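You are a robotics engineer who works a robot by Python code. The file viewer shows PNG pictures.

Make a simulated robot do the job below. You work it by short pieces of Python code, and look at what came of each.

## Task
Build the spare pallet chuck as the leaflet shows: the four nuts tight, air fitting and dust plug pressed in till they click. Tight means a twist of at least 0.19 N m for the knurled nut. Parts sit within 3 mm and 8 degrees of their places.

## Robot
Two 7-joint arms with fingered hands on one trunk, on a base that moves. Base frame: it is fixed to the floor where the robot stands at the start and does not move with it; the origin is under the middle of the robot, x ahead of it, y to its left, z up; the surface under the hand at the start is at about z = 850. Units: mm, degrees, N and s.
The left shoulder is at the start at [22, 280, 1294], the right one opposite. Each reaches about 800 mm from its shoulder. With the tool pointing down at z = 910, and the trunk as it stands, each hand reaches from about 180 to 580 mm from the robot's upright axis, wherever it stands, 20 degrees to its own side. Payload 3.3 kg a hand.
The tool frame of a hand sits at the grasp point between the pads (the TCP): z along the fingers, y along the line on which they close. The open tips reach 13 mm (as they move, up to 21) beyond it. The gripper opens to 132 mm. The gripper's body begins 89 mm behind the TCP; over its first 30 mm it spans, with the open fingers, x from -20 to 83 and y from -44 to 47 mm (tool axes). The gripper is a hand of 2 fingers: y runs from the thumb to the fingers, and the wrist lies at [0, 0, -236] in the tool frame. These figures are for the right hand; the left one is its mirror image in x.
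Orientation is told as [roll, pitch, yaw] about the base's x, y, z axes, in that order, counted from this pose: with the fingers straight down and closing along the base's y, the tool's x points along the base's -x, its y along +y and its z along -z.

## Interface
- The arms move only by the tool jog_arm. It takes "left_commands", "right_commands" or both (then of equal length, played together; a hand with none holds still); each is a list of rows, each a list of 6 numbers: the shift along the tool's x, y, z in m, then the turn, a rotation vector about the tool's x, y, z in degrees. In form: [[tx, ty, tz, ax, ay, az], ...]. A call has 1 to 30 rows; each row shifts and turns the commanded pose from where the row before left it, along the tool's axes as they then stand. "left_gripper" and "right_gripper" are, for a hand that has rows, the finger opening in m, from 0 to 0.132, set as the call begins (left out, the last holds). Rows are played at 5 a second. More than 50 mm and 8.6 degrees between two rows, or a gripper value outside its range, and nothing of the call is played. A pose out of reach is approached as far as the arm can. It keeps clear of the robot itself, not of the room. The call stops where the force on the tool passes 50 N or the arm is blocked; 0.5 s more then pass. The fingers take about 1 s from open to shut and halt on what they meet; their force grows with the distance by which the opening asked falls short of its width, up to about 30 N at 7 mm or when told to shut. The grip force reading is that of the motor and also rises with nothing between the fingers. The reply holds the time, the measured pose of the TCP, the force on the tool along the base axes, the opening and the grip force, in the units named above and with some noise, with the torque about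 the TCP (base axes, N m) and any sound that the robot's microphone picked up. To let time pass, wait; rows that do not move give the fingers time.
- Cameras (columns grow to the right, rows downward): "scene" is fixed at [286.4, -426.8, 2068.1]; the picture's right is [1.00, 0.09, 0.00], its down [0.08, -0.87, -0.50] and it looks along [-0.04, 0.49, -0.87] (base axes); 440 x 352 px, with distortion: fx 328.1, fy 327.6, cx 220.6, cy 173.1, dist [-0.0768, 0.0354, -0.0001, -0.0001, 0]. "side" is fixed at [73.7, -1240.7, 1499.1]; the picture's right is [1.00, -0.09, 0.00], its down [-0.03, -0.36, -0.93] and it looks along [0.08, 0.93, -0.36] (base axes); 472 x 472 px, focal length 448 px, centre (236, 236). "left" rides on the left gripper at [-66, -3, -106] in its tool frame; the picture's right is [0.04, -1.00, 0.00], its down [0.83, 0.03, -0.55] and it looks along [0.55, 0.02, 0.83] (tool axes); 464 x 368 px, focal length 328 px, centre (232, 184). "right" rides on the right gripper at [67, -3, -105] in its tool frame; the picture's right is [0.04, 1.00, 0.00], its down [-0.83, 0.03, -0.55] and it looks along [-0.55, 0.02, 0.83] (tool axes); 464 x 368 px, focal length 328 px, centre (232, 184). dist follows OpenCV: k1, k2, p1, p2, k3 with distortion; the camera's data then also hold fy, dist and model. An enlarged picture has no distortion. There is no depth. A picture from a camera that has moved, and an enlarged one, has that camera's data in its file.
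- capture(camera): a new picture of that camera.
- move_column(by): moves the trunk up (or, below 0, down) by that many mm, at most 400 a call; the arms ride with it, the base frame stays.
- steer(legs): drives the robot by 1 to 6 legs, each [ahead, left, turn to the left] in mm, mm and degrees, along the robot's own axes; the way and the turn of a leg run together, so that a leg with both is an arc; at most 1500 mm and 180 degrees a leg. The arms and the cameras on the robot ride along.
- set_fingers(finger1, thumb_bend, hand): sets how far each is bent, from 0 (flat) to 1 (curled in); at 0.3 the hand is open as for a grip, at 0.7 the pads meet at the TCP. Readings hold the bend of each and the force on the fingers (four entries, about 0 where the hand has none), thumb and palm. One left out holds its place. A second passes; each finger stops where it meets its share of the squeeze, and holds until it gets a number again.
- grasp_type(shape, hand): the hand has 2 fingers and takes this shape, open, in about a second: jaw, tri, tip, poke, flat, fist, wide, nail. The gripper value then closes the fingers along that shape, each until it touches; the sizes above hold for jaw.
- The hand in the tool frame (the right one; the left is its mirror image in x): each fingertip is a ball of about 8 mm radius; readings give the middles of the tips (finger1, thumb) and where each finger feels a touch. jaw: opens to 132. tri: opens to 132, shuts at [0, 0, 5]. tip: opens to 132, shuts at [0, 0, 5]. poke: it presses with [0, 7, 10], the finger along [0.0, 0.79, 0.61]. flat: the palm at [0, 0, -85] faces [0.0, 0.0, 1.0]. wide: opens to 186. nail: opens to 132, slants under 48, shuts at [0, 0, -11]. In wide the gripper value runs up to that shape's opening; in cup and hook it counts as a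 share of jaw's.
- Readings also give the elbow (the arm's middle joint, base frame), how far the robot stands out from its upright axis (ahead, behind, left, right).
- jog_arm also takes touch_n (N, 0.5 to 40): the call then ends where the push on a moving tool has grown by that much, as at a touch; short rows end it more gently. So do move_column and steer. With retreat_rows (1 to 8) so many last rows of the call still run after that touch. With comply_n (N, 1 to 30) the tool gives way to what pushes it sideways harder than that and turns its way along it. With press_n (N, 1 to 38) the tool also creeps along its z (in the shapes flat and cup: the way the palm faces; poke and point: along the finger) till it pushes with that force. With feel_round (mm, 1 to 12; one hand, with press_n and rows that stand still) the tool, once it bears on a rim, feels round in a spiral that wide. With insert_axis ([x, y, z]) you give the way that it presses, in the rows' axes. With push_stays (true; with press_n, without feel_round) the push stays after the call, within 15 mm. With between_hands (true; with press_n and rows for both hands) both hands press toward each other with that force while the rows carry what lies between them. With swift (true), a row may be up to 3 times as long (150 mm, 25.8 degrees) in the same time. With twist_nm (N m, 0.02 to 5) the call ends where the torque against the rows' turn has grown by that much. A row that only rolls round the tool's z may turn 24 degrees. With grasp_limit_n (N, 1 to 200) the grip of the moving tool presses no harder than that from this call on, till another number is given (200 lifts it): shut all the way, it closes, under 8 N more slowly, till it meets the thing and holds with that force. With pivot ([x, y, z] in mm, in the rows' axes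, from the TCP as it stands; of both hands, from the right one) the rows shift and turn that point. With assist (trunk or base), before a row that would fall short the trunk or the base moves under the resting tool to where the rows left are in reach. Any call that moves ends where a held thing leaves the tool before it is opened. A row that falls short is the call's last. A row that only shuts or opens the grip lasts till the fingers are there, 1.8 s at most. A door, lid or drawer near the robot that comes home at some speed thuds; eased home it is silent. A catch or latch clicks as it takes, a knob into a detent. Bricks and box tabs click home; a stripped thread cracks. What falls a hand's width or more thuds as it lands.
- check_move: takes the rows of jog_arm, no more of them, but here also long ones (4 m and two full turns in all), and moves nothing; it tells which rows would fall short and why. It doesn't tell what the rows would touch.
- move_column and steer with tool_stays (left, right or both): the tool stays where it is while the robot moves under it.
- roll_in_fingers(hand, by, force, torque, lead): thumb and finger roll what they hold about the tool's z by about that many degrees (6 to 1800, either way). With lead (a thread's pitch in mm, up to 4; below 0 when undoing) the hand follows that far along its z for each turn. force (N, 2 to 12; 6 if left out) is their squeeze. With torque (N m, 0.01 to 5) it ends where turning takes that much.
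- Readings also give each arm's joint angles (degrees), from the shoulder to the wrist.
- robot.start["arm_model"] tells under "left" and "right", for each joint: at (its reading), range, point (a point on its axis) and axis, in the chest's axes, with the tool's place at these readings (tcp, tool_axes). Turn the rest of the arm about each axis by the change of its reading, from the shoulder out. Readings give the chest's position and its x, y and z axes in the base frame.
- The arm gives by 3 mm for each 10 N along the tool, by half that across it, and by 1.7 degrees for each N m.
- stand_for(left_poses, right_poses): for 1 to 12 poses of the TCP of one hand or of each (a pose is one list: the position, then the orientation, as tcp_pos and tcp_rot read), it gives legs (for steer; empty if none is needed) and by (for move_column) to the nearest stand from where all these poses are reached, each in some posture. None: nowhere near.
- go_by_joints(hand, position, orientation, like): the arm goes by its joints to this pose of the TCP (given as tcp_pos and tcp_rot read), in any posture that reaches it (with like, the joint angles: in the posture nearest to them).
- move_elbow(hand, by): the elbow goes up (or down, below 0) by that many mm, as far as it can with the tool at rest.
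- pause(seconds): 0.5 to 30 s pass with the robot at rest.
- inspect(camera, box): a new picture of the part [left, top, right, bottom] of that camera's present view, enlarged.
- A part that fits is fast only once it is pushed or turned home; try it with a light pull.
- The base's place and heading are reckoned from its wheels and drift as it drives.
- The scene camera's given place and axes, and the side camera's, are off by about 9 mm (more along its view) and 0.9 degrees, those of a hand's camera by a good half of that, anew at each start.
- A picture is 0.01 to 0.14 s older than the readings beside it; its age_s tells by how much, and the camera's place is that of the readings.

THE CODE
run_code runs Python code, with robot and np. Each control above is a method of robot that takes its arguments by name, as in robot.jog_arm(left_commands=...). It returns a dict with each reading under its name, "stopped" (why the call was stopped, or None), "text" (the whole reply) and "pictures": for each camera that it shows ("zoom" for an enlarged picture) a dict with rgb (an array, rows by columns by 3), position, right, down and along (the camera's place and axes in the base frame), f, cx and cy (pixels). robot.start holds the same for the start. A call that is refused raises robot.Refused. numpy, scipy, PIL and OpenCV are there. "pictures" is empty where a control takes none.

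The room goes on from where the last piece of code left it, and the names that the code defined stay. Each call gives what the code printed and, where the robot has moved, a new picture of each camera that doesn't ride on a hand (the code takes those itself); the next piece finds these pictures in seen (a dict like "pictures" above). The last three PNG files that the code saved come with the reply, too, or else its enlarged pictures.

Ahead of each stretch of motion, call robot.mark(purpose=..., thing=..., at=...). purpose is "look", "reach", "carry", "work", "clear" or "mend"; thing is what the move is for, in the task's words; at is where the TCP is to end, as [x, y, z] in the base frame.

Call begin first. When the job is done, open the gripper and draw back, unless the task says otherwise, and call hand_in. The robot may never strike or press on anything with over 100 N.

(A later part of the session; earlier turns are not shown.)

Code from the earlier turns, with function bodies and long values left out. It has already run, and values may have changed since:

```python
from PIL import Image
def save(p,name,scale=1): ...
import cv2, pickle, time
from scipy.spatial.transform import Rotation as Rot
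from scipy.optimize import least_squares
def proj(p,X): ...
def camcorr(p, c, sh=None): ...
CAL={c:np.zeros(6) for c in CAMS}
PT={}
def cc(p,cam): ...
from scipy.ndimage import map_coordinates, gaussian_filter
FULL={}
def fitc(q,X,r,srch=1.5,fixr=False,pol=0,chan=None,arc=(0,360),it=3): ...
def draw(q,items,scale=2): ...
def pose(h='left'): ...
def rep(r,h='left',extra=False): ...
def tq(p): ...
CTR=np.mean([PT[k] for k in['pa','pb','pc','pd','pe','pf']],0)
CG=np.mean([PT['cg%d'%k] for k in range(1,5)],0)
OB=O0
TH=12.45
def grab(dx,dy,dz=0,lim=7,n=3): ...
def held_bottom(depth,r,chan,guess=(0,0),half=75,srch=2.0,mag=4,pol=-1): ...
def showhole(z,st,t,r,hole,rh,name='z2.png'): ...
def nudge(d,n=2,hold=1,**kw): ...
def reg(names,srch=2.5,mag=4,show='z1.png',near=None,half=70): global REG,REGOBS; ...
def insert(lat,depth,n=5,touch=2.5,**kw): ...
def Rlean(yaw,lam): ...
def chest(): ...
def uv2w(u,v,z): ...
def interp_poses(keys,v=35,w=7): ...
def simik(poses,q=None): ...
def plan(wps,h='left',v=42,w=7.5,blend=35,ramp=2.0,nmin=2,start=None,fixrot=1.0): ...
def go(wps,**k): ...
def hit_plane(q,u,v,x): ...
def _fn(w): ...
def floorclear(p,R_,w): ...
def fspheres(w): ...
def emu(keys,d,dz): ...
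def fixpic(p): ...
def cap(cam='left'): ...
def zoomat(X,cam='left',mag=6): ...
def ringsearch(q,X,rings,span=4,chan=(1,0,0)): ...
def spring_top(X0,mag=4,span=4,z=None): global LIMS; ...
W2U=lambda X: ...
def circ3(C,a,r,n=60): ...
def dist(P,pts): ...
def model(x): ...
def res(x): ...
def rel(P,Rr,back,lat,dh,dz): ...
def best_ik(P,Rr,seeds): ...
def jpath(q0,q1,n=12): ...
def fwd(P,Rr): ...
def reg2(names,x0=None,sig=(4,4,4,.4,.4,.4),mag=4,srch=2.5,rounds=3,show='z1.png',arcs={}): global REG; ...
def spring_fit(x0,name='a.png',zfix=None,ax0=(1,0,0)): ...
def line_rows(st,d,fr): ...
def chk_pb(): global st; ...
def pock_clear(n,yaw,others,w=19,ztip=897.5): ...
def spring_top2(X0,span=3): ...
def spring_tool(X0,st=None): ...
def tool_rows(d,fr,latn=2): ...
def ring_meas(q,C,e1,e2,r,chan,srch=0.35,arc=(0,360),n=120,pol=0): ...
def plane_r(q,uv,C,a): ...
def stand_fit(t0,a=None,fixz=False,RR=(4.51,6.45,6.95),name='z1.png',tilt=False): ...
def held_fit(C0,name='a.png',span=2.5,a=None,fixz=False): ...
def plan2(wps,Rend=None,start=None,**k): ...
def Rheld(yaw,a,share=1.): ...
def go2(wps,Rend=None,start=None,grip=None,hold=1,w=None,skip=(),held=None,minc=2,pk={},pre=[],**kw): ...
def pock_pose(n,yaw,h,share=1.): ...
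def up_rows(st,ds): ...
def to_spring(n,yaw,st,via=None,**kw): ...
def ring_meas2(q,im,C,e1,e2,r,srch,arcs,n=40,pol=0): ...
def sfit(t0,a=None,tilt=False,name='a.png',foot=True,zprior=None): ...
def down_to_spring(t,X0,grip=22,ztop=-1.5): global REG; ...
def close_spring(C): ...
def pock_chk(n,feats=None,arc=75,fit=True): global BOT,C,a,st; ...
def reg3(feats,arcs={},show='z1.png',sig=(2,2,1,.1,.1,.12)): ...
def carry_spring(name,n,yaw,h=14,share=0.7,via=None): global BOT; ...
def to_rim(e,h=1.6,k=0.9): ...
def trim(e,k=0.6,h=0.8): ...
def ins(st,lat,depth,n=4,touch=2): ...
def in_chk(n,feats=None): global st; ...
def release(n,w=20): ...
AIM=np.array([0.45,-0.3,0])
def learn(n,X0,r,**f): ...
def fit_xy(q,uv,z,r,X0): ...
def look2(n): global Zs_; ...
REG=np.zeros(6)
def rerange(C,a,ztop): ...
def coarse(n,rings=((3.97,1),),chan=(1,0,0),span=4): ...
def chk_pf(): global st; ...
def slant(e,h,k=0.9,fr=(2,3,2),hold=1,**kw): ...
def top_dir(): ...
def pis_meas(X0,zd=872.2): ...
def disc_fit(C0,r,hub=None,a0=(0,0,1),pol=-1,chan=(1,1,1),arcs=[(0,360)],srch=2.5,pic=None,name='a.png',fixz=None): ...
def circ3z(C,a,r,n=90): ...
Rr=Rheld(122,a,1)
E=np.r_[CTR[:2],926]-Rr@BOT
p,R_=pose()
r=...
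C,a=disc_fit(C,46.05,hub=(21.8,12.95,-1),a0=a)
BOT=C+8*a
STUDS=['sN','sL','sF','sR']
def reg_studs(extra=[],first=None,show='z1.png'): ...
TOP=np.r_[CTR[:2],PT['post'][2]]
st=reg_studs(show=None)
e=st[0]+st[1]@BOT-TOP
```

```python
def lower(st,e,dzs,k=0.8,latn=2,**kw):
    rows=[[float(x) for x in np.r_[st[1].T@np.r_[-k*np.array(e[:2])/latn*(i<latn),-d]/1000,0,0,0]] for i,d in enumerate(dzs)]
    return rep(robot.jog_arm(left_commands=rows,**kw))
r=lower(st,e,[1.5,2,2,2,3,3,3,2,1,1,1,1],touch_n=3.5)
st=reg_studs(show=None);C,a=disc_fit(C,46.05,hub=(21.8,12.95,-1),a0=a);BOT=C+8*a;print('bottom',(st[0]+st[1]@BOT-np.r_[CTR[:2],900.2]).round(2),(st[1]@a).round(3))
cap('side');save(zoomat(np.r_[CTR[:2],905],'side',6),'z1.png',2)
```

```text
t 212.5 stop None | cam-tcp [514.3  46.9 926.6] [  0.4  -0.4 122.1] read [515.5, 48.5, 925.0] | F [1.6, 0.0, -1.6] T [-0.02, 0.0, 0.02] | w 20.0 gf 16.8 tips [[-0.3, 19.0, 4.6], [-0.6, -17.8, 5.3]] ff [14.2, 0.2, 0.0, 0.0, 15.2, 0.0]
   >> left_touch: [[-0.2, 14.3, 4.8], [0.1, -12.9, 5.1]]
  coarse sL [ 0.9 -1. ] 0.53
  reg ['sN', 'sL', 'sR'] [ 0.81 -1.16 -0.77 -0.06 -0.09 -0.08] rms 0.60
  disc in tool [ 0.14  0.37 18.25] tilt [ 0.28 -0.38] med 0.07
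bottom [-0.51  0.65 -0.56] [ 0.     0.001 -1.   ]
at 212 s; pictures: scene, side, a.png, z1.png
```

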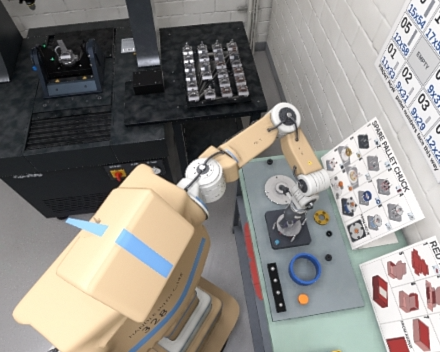

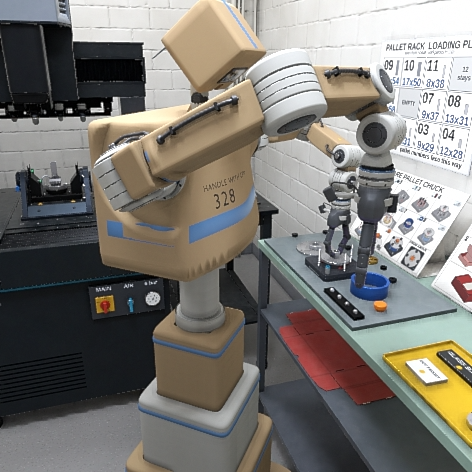

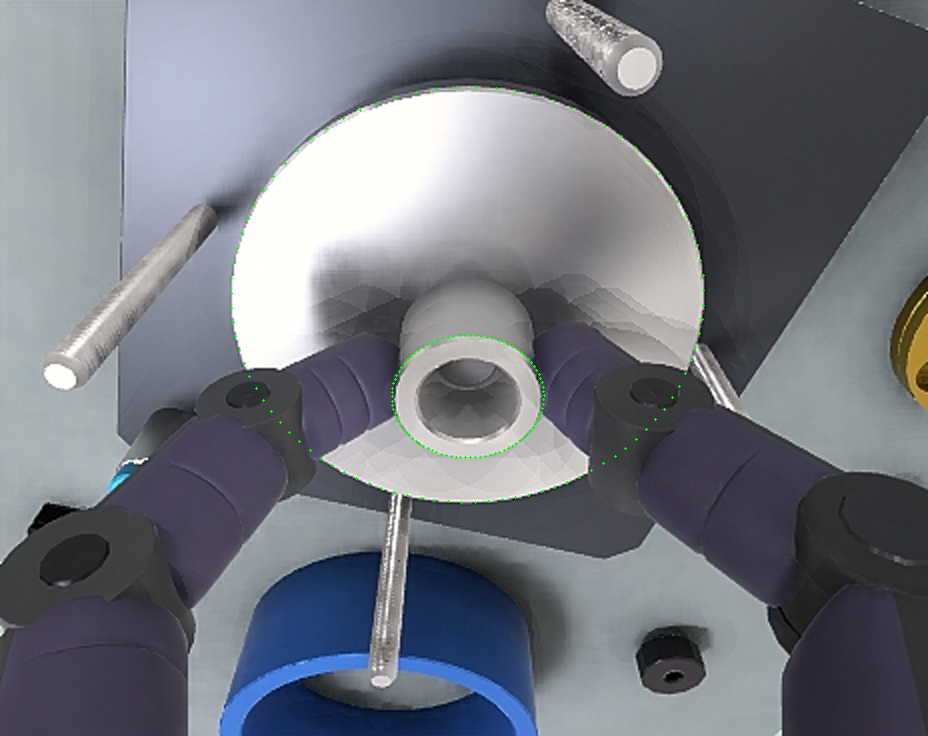

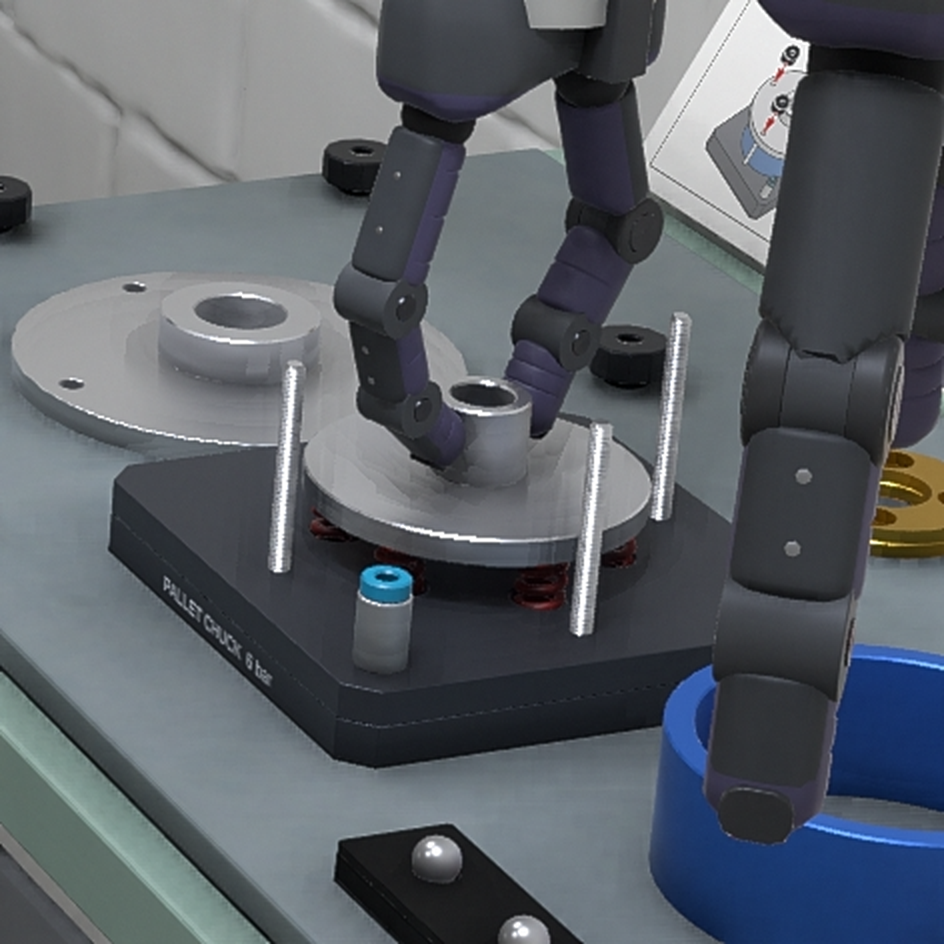

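```python
print([(n,round(float(np.degrees(np.arctan2(*(PT[n]-CG)[1::-1]))),1),round(float(np.linalg.norm((PT[n]-CG)[:2])),2)) for n in ('cg1','cg2','cg3','cg4')],CG)
import glob,os
z=robot.inspect(camera='scene',box=[338,160,412,219])['pictures']['zoom'];save(z,'a.png',2)
z=robot.inspect(camera='side',box=[366,190,444,268])['pictures']['zoom'];save(z,'z1.png',2)
print(sorted(glob.glob('*.png'))[:10],len(glob.glob('*.png')))
```

```text
[('cg1', -117.1, 21.37), ('cg2', 153.4, 21.55), ('cg3', 62.8, 21.44), ('cg4', -26.8, 21.51)] [652.65984178  99.34716958 873.60571982]
['a.png', 'l.png', 'r.png', 'z1.png', 'z2.png', 'z3.png'] 6
at 212 s; pictures: a.png, z1.png
```

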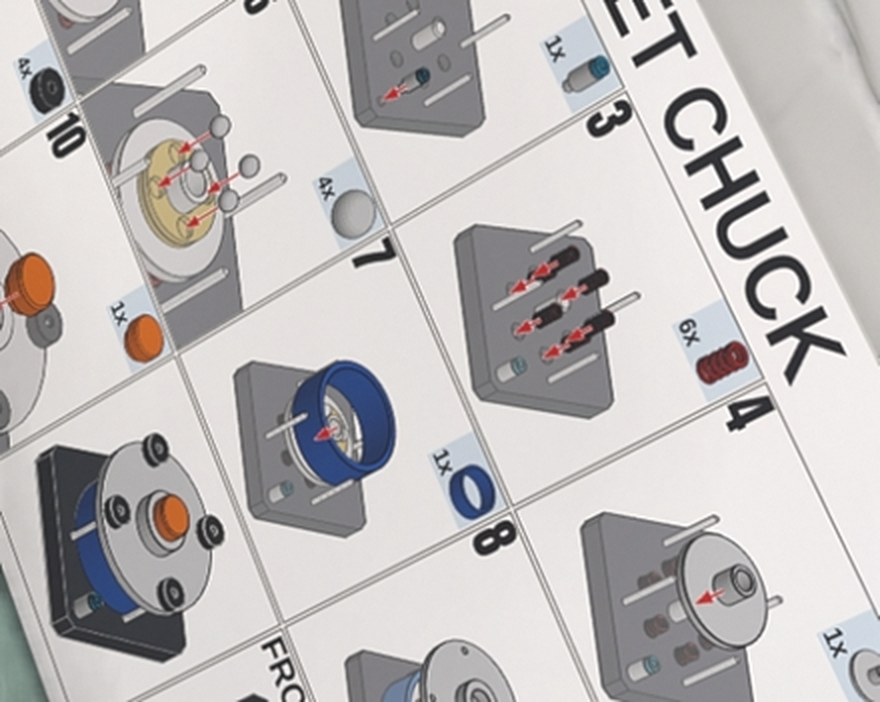

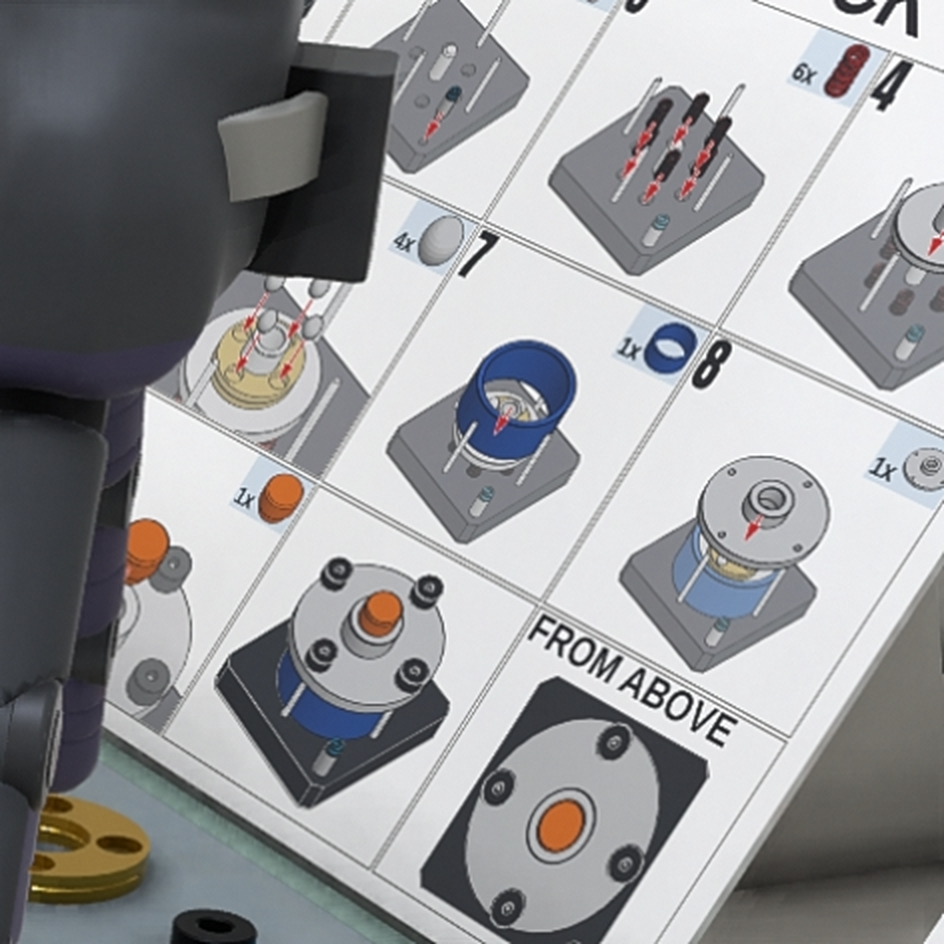

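```python
z=robot.inspect(camera='scene',box=[322,132,395,190])['pictures']['zoom']
I=np.asarray(z['rgb']);I=cv2.resize(I,None,fx=3,fy=3,interpolation=cv2.INTER_CUBIC)
M=cv2.getRotationMatrix2D((330,620),60,1.25);M[:,2]+=[250,-220]
Image.fromarray(cv2.warpAffine(I,M,(1300,800),flags=cv2.INTER_CUBIC)).save('a.png')
```

```text
at 212 s; pictures: a.png
```

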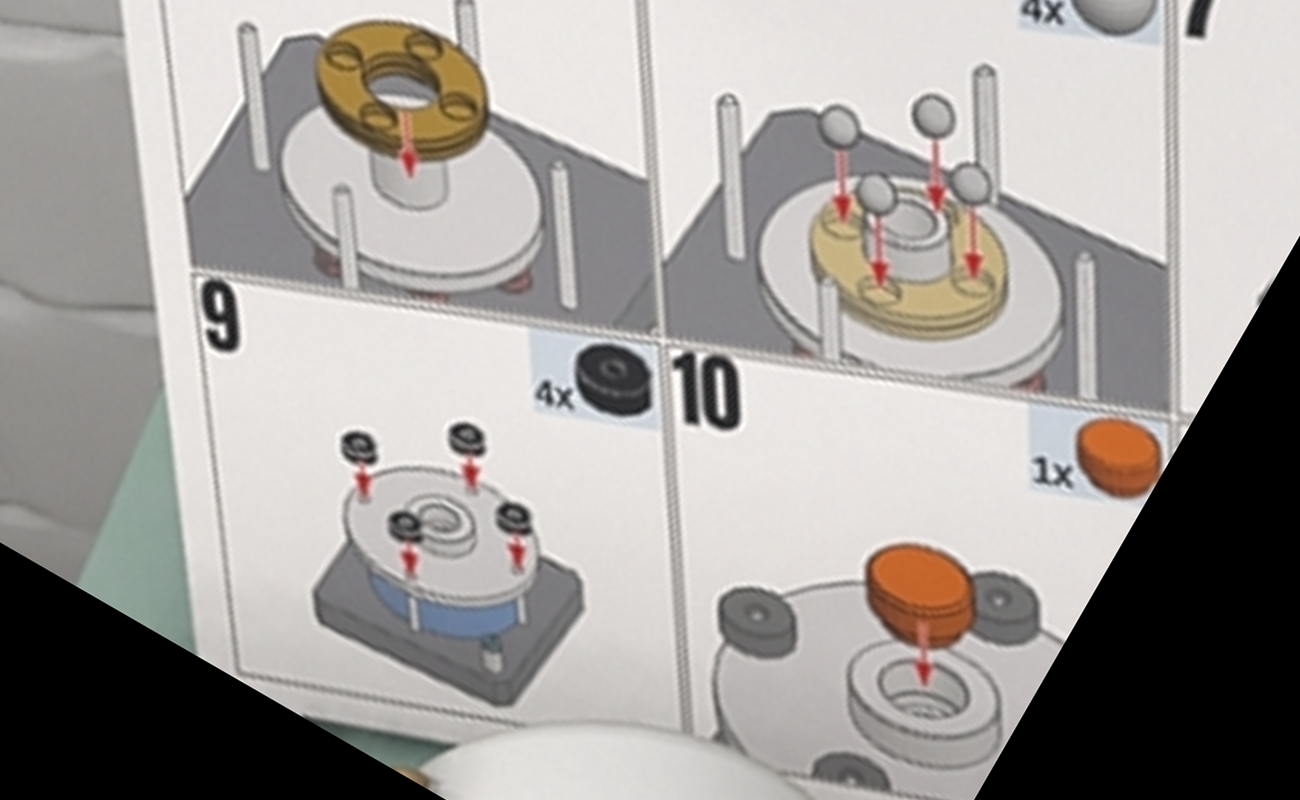

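```python
robot.mark(purpose='clear',thing='piston',at=[float(st[0][0]),float(st[0][1]),962.])
r=rep(robot.jog_arm(left_commands=[[0.]*6]*2+up_rows(st,[5,13,18]),left_gripper=0.038))
assert r['stopped'] is None
for k in [k for k in OB if k.startswith('in_')]+['post']: OB.pop(k)
OB['pisd']=(CTR[:2].copy(),46,908.3);OB['pis']=(CTR[:2].copy(),13,930.4)
st=reg_studs(show=None);q=camcorr(FULL['left'],CAL['left'],REG)
Xd,rd,ed=fitc(q,np.r_[CTR[:2],908.2],46,srch=2,pol=-1,it=5);z=zoomat(np.r_[CTR[:2],930],'left',4);Xo,ro,eo=fitc(camcorr(z,CAL['left'],REG),np.r_[CTR[:2],930],12.95,srch=1.2,it=5,pol=-1)
print('disc',(Xd-CTR).round(2),rd,'hub',(Xo-CTR).round(2),ro,eo);PT['hub']=Xo;Image.fromarray(draw(q,[(Xd,rd),(Xo,ro)],2)).save('z2.png')
p,R_=pose();YC=108;Rg=Rlean(YC,0);E=np.r_[CG[:2],894]-Rg@AIM
robot.mark(purpose='reach',thing='ball cage',at=[float(E[0]),float(E[1]),878.])
r=go2([(np.r_[p[:2]+[20,8],978],120),(np.r_[E[:2],968],YC),(E,YC)],grip=78,skip=('cage',),pk=dict(blend=25,v=38,ramp=1.2))
st=reg2(['cg1','cg2','cg3','cg4'],x0=coarse('cg3',((6.4,1),),(1,1,0),5),sig=(2,2,1,.1,.1,.12),show=None)
print('cage in tool',(st[1].T@(CG-st[0])).round(2));Image.fromarray(draw(camcorr(FULL['left'],CAL['left'],REG),[(CG,31),(CG,14)]+[(PT[n],6.4) for n in('cg1','cg2','cg3','cg4')],2)).save('a.png')
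```

```text
t 214.5 stop None | cam-tcp [514.   46.8 963.6] [  0.3  -0.3 122. ] read [514.5, 47.1, 960.9] | F [-0.1, -0.7, -0.4] T [0.04, -0.03, -0.02] | w 38.3 gf 0.0 tips [[-0.2, 26.5, 5.1], [0.3, -27.0, 4.4]] ff [0.1, 0.0, 0.0, 0.1, 0.0, 0.1]
  coarse sL [ 0.1 -1.8] 0.55
  reg ['sN', 'sL', 'sR'] [ 0.25 -1.94 -1.01 -0.03 -0.04 -0.01] rms 0.55
disc [-0.65  0.88 21.91] 45.920880128345246 hub [-0.72  0.93 43.71] 12.77911595035467 0.05000138429451269
t 216.5 stop None | cam-tcp [653.9 100.3 892.6] [  0.   -0.2 108. ] read [654.7, 102.4, 891.3] | F [-0.3, 0.2, 0.5] T [-0.01, -0.01, -0.01] | w 76.8 gf 0.0 tips [[0.3, 46.6, 5.3], [0.0, -46.6, 5.4]] ff [0.0, 0.1, 0.1, 0.0, 0.0, 0.0]
   rows 9 clear (13.8, 'sF', 3) err [ 1.7  0.6 -1.4] q [86.5, 61.6, -121.2, 61.9, -57.9, 13.4, -39.9]
  reg ['cg1', 'cg2', 'cg3', 'cg4'] [ 1.36 -0.16  0.89  0.01 -0.    0.06] rms 0.75
cage in tool [-0.    2.77 19.86]
at 217 s; pictures: scene, side, z2.png, a.png
```

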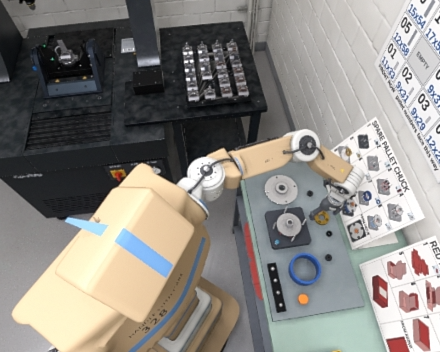

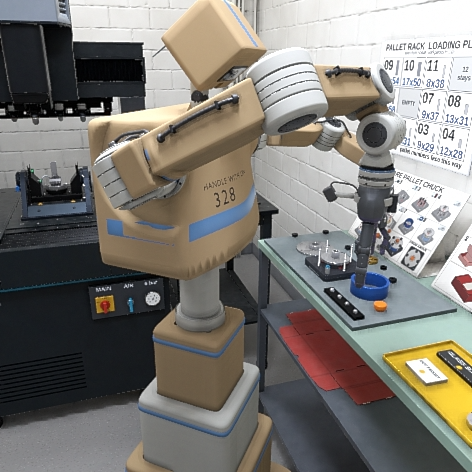

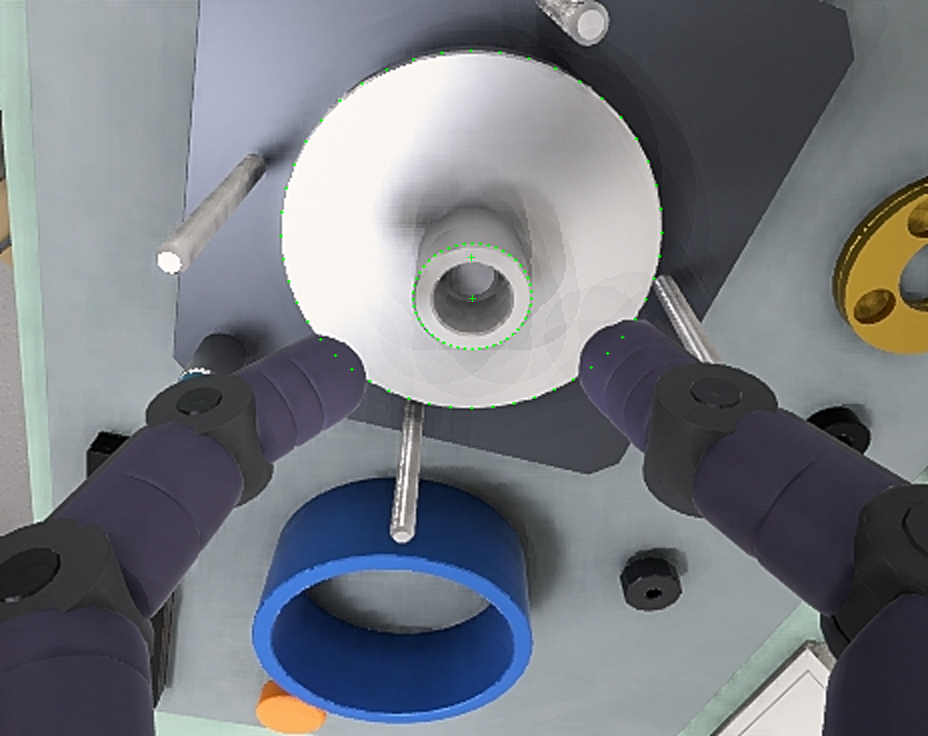

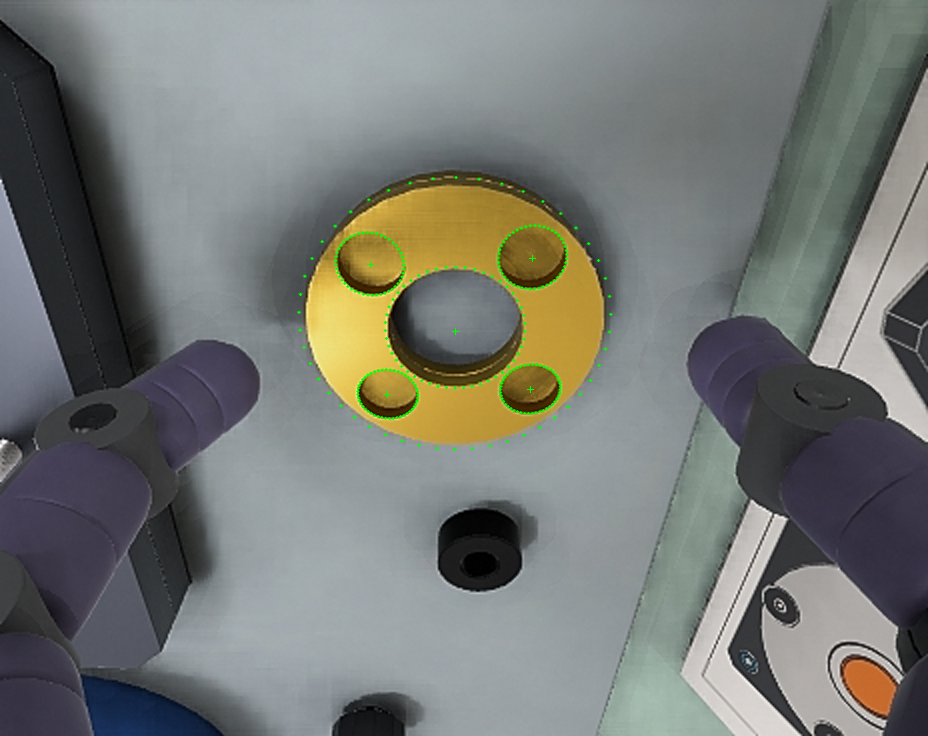

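```python
rows=tool_rows([-0.3,2.3,16.5],[2.5,4,4,2.5,1.2,1,0.8,0.5],3)
r=rep(robot.jog_arm(left_commands=rows,touch_n=2,left_gripper=0.070))
st=reg2(['cg1','cg2','cg3','cg4'],x0=coarse('cg3',((6.4,1),),(1,1,0),4),sig=(2,2,1,.1,.1,.12),show=None)
print('cage in tool',(st[1].T@(CG-st[0])).round(2),r.get('left_touch'));save(FULL['left'],'a.png',2)
```

```text
t 218.3 stop stopped in row 6 (left hand): the force on the tool changed by as much as was asked; the commanded pose now lies on the row's line, as far along as the tool got | cam-tcp [652.1  99.7 878.5] [  0.   -0.2 108.1] read [652.1, 102.0, 875.9] | F [0.5, 0.5, 1.4] T [0.01, 0.07, 0.0] | w 69.2 gf 0.2 tips [[-0.4, 42.6, 4.7], [-0.4, -43.7, 4.8]] ff [0.8, 0.1, 0.0, 0.0, 0.0, 0.0]
   >> left_touch: [[1.7, 44.3, 13.0], -]
   >> stopped in row 6 (left hand): the force on the tool changed by as much as was asked; the commanded pose now lies on the row's line, as far along as the tool got
  reg ['cg1', 'cg2', 'cg3', 'cg4'] [ 0.17  0.07  0.4   0.03 -0.01  0.03] rms 0.65
cage in tool [ 0.59 -0.16  5.23] [[1.7, 44.3, 13.0], None]
at 218 s; pictures: scene, side, a.png
```

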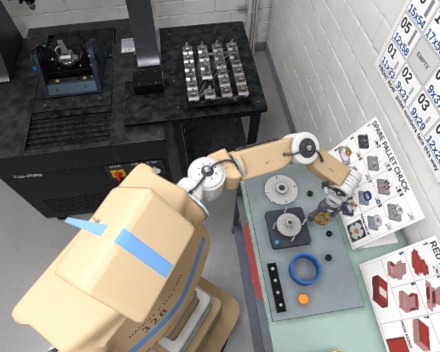

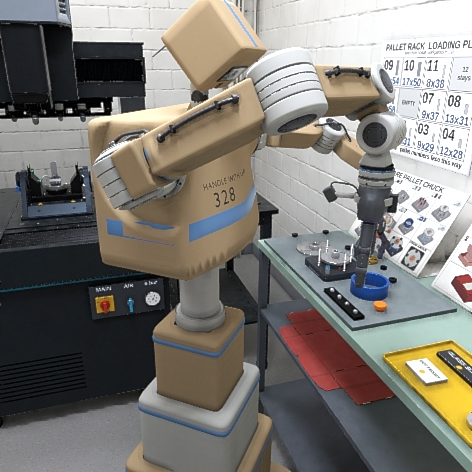

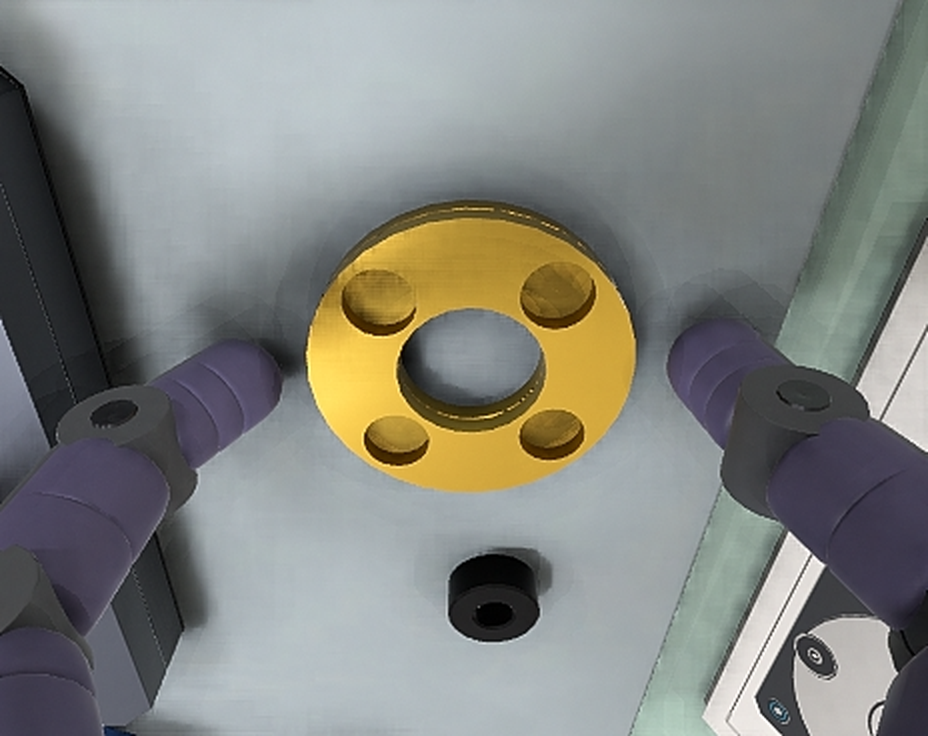

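```python
r=rep(robot.jog_arm(left_commands=[[0.]*6]*4,left_gripper=0,grasp_limit_n=12,press_n=3))
save(FULL['left'],'a.png',2);cap('side');save(zoomat(CG,'side',6),'z1.png',2)
```

```text
t 220.4 stop None | cam-tcp [652.3  99.6 878.5] [ -0.   -0.2 108.2] read [652.3, 101.8, 876.0] | F [0.4, 0.2, 3.4] T [0.02, 0.06, -0.01] | w 53.5 gf 12.1 tips [[-0.1, 36.0, 5.3], [-0.2, -34.1, 5.3]] ff [12.5, 0.0, 0.1, 0.0, 11.4, 0.0]
   >> left_mean force: [0.14, 0.89, 3.07]
   >> left_touch: [[0.2, 30.5, 7.4], [-0.3, -29.5, 4.9]]
at 220 s; pictures: scene, side, a.png, z1.png
```

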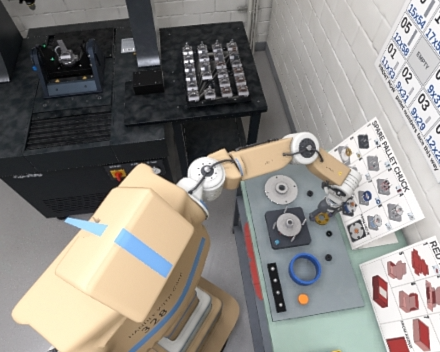

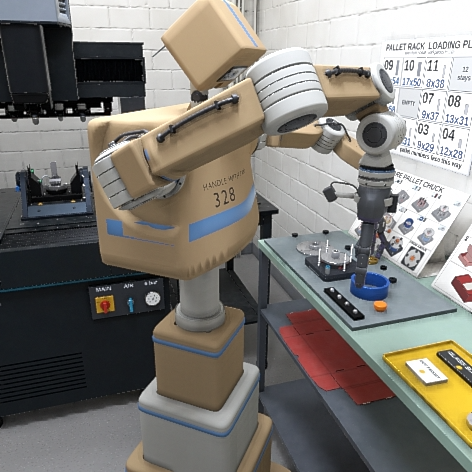

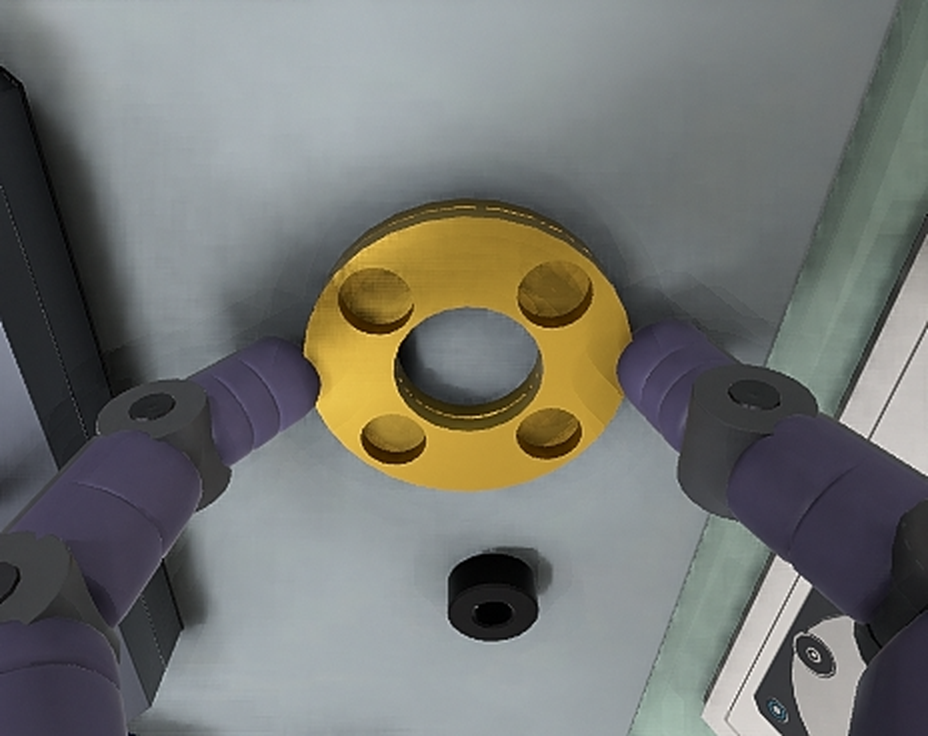

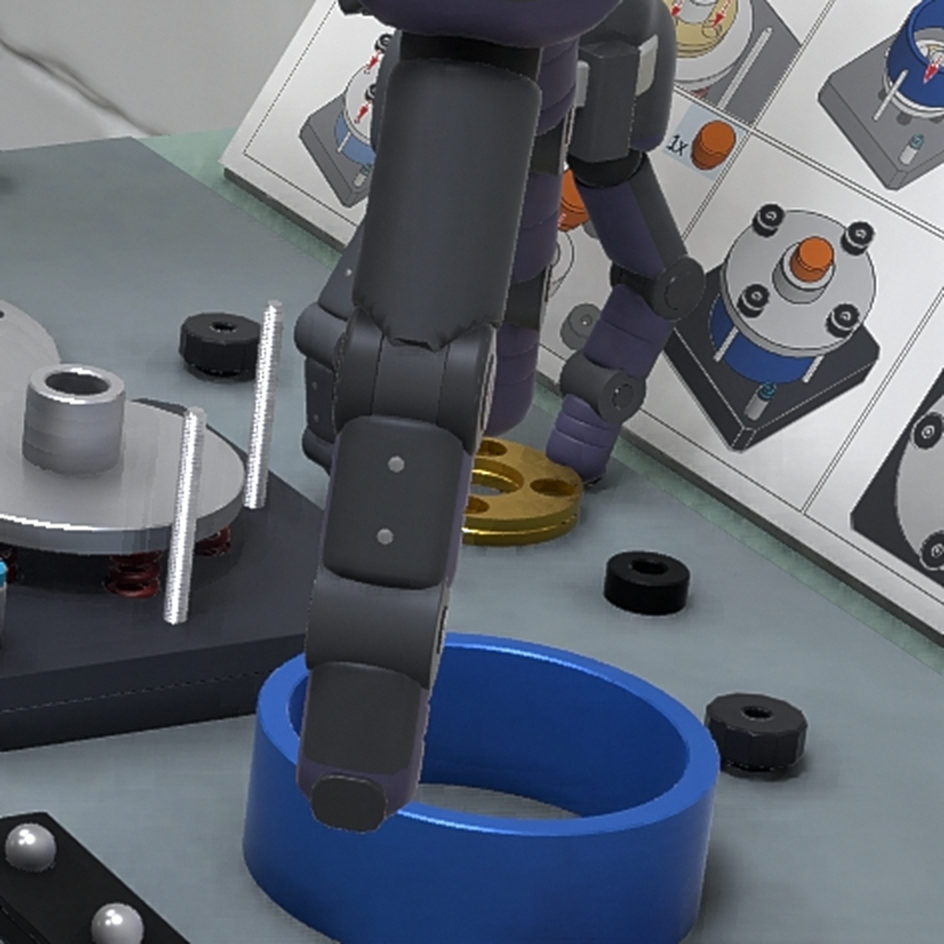

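```python
robot.mark(purpose='carry',thing='ball cage',at=[float(CTR[0]),float(CTR[1]),922.])
def holes_fit(C0,rad,ang0,rh,a0=(0,0,1),n=4,pol=1,chan=(1,1,0),srch=1.5,mag=4,name='a.png',fixz=None,which=None):
    """pose of a held plate from its holes, tool frame; ang0: angle of hole 0 from tool x towards y"""
    p,R_=pose()
    def pts(x):
        Rp=Rot.from_rotvec(np.radians([-x[4],x[3],0])).as_matrix();an=np.radians(x[5]+360/n*np.arange(n))
        return x[:3]+(rad*np.c_[np.cos(an),np.sin(an),0*an])@Rp.T,Rp
    x=np.r_[C0,np.degrees(np.array(a0[:2],float)),ang0];which=which or range(n);Zs={k:zoomat(p+R_@pts(x)[0][k],'left',mag) for k in which};Zs={k:z for k,z in Zs.items() if z is not None}
    ims={k:gaussian_filter(np.asarray(z['rgb']).astype(float)@np.array(chan,float),0.8) for k,z in Zs.items()};Q={k:tq(z) for k,z in Zs.items()};x0=x.copy()
    for it in range(5):
        P,Rp=pts(x);U={k:ring_meas2(Q[k],ims[k],P[k],Rp[:,0],Rp[:,1],rh,srch*(1,.7,.5,.35,.3)[it],[(0,354)],n=60,pol=pol) for k in Zs}
        def f(x):
            P,Rp=pts(x);return np.concatenate([plane_r(Q[k],U[k],P[k],Rp[:,2])-x[6] for k in Zs]+[(x[3:5]-x0[3:5])*0.02,[(x[6]-rh)*1,0 if fixz is None else (x[2]-fixz)*0.5]])
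        s=least_squares(f,np.r_[x,rh],loss='cauchy',f_scale=0.08);x=s.x[:6]
    P,Rp=pts(x);q=tq(FULL['left']);I=cv2.resize(np.asarray(q['rgb']).astype('uint8'),None,fx=2,fy=2,interpolation=cv2.INTER_CUBIC)
    for k in range(n):
        for u,v in proj(q,circ3z(P[k],Rp[:,2],rh,30))*2: cv2.circle(I,(int(u),int(v)),1,(0,255,0),-1)
    Image.fromarray(I).save(name);print('  centre in tool',x[:3].round(2),'tilt',x[3:5].round(2),'ang %.2f rh %.2f med %.3f'%(x[5],s.x[6],np.median(np.abs(s.fun))),list(Zs))
    return x[:3],Rp[:,2],x[5]
v=st[1].T@(PT['cg1']-CG);ang=np.degrees(np.arctan2(v[1],v[0]))
C,a,ang=holes_fit([0.5,0.4,5.2],21.47,ang,6.4)
r=rep(robot.jog_arm(left_commands=[[0,0,-d/1000,0,0,0] for d in (2,5,9)]))
C,a,ang=holes_fit(C,21.47,ang,6.4,a0=a)
```

```text
centre in tool [0.38 0.33 5.27] tilt [0.1  0.16] ang 45.22 rh 6.41 med 0.013 [0, 1, 2, 3]
t 222.0 stop None | cam-tcp [652.4 101.1 893.8] [ -0.2  -0.1 108.1] read [652.9, 101.9, 891.1] | F [-0.4, -1.1, -0.8] T [-0.02, 0.0, -0.01] | w 41.4 gf 12.2 tips [[0.7, 28.7, 4.8], [-0.2, -27.8, 4.3]] ff [8.5, 0.0, 0.0, 0.1, 8.3, 0.0]
   >> left_touch: [[-0.8, 28.6, 13.1], [-1.1, -31.3, 13.0]]
  centre in tool [-1.28  0.96  2.15] tilt [-4.36 -0.14] ang 46.09 rh 6.48 med 0.156 [0, 1, 2, 3]
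at 222 s; pictures: scene, side, a.png
```

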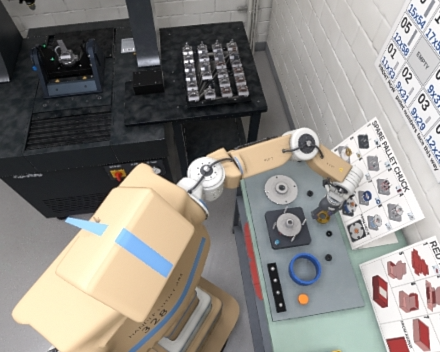

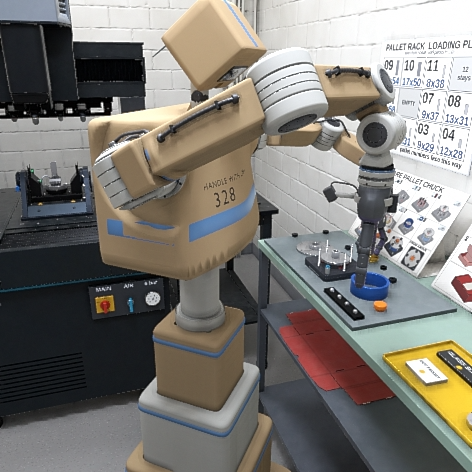

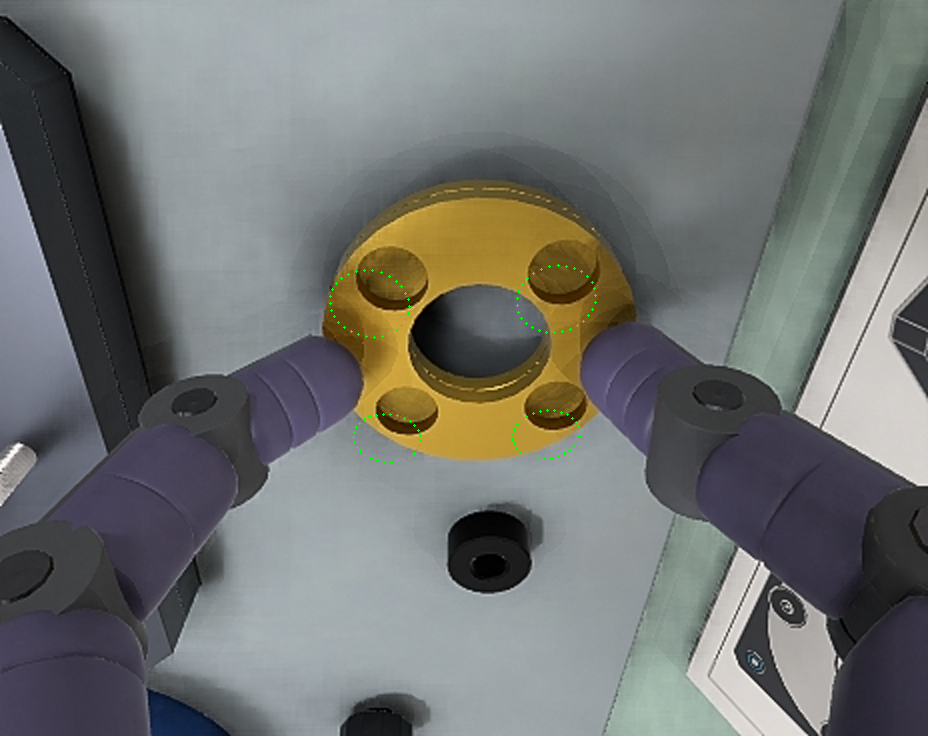

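```python
C,a,ang=holes_fit([0.5,-1.5,13.5],21.47,45.2,6.4,srch=2.0)
C,a,ang=holes_fit(C,21.47,ang,6.4,a0=a)
print('cage top world z',(pose()[0]+pose()[1]@C).round(1))
cap('side');z=zoomat(CG+[15,5,12],'side',6);I=np.asarray(z['rgb'])[136:336,136:336];Image.fromarray(cv2.resize(I,None,fx=4,fy=4,interpolation=cv2.INTER_CUBIC)).save('z1.png')
p,R_=pose();ims=[np.asarray(zoomat(p+R_@np.array([0,y,10.]),'left',6)['rgb']).astype('uint8') for y in (28,-29)];Image.fromarray(np.hstack(ims)).save('z2.png')
```

```text
centre in tool [-0.54 -1.93 12.42] tilt [-2.21  0.18] ang 45.39 rh 6.41 med 0.015 [0, 1, 2, 3]
  centre in tool [-0.54 -1.93 12.41] tilt [-2.22  0.18] ang 45.39 rh 6.41 med 0.014 [0, 1, 2, 3]
cage top world z [654.1 102.3 881.4]
at 222 s; pictures: a.png, z1.png, z2.png
```

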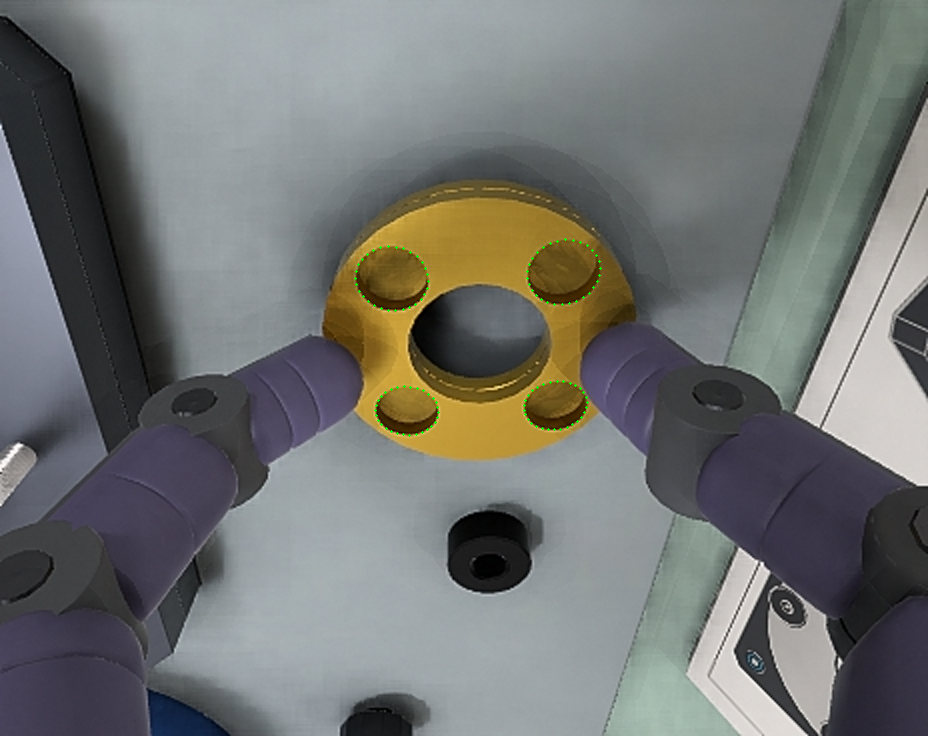

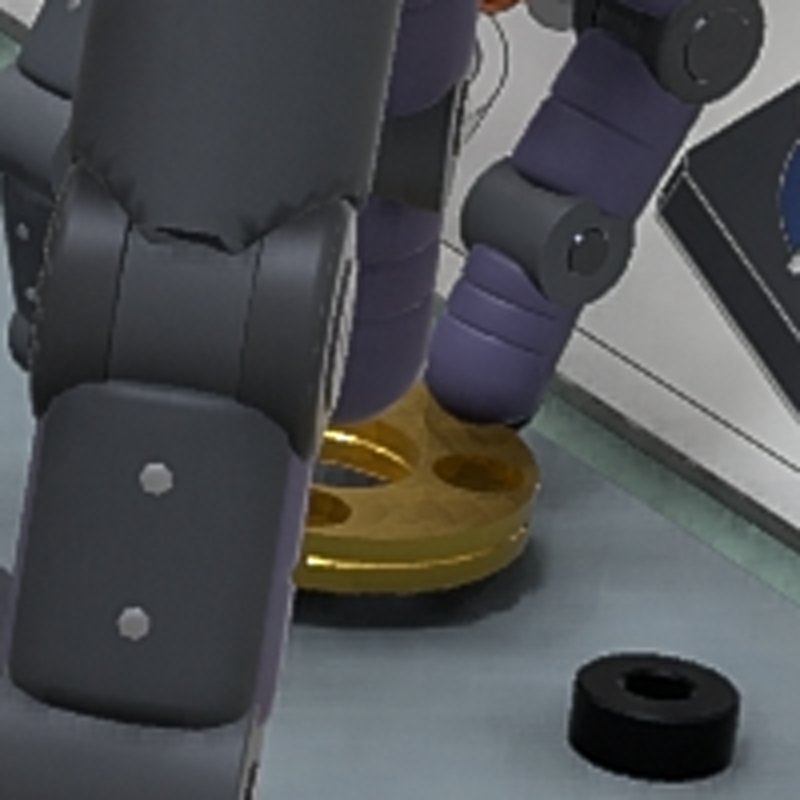

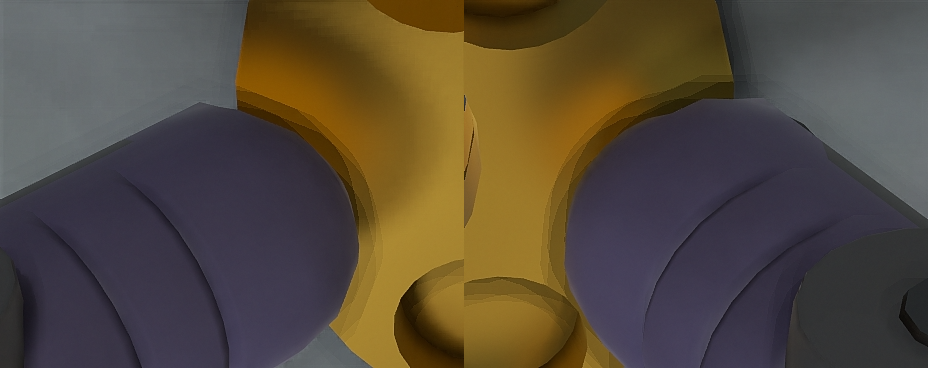

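```python
r=rep(robot.pause(seconds=2.0));C2,a2,ang2=holes_fit(C,21.47,ang,6.4,a0=a)
```

```text
t 224.0 stop None | cam-tcp [652.2 101.1 893.7] [ -0.1  -0.1 108.1] read [652.8, 101.9, 891.1] | F [0.6, 0.3, -1.6] T [-0.02, 0.03, 0.0] | w 41.4 gf 11.9 tips [[0.7, 28.7, 4.8], [-0.2, -27.8, 4.3]] ff [8.5, 0.0, 0.0, 0.0, 8.3, 0.1]
   >> left_mean force: [0.02, -0.15, -1.56]
   >> left_touch: [[-1.2, 28.4, 12.9], [-1.0, -30.9, 13.3]]
  centre in tool [-0.54 -1.93 12.41] tilt [-2.21  0.18] ang 45.39 rh 6.41 med 0.014 [0, 1, 2, 3]
at 224 s; pictures: scene, side, a.png
```

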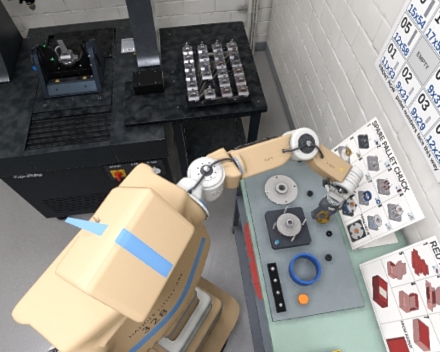

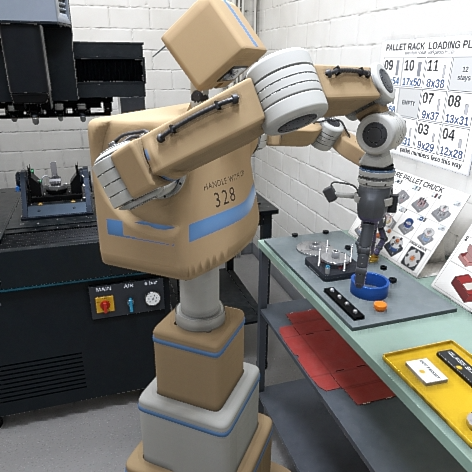

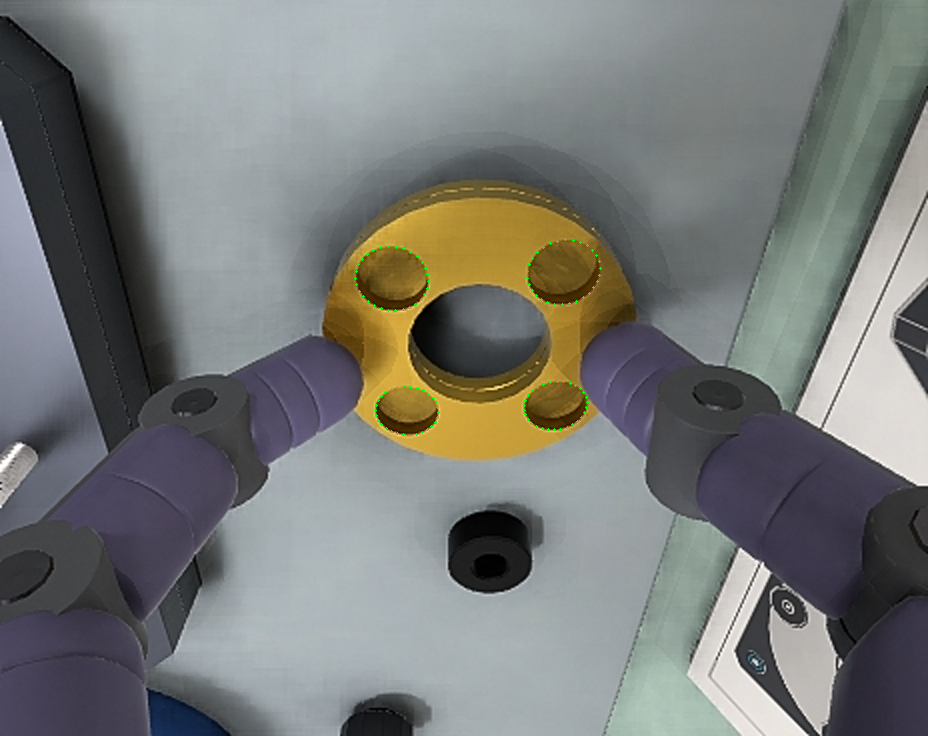

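```python
OB.pop('cage',None);BOT=C+9*a;YP=TH-180+ang+270
Rr=Rheld(YP,a,1);HUB=np.r_[PT['hub'][:2],930.3];E=HUB+[0,0,11]-Rr@BOT;p,R_=pose()
r=go2([(np.r_[p[:2],986],112),(np.r_[E[:2],990],YP),(E,YP)],Rr,held=(30,21.5),skip=('pis',),w=42,pk=dict(blend=28,v=22,w=6,ramp=2.5),minc=4)
C,a,ang=holes_fit(C,21.47,ang,6.4,a0=a);BOT=C+9*a
st=reg_studs(show='z1.png');e=st[0]+st[1]@BOT-HUB;print('bore-hub',e.round(2),(st[1]@a).round(3))
```

```text
t 227.6 stop None | cam-tcp [512.6  44.1 962.7] [ -0.1   2.2 147.9] read [514.7, 45.1, 960.3] | F [0.2, 0.3, -1.0] T [-0.02, 0.01, 0.01] | w 41.3 gf 12.2 tips [[0.7, 28.7, 4.8], [-0.2, -27.8, 4.3]] ff [7.9, 0.0, 0.1, 0.1, 7.8, 0.1]
   >> left_touch: [[-1.1, 27.4, 13.4], [-1.3, -30.6, 14.8]]
   rows 16 clear (19.8, 'sF', 7) err [-1.   0.2 -0. ] q [97.0, 84.3, -111.1, 120.7, -75.3, -8.1, 30.3]
  centre in tool [-0.52 -1.95 12.7 ] tilt [-2.3   0.19] ang 45.42 rh 6.40 med 0.015 [0, 1, 2, 3]
  coarse sL [ 0.5 -1.7] 0.66
  reg ['sN', 'sR'] [ 1.04 -1.37 -0.93 -0.   -0.01 -0.09] rms 0.51
bore-hub [-0.   -1.25  9.73] [-0.003  0.    -1.   ]
at 228 s; pictures: scene, side, a.png, z1.png
```

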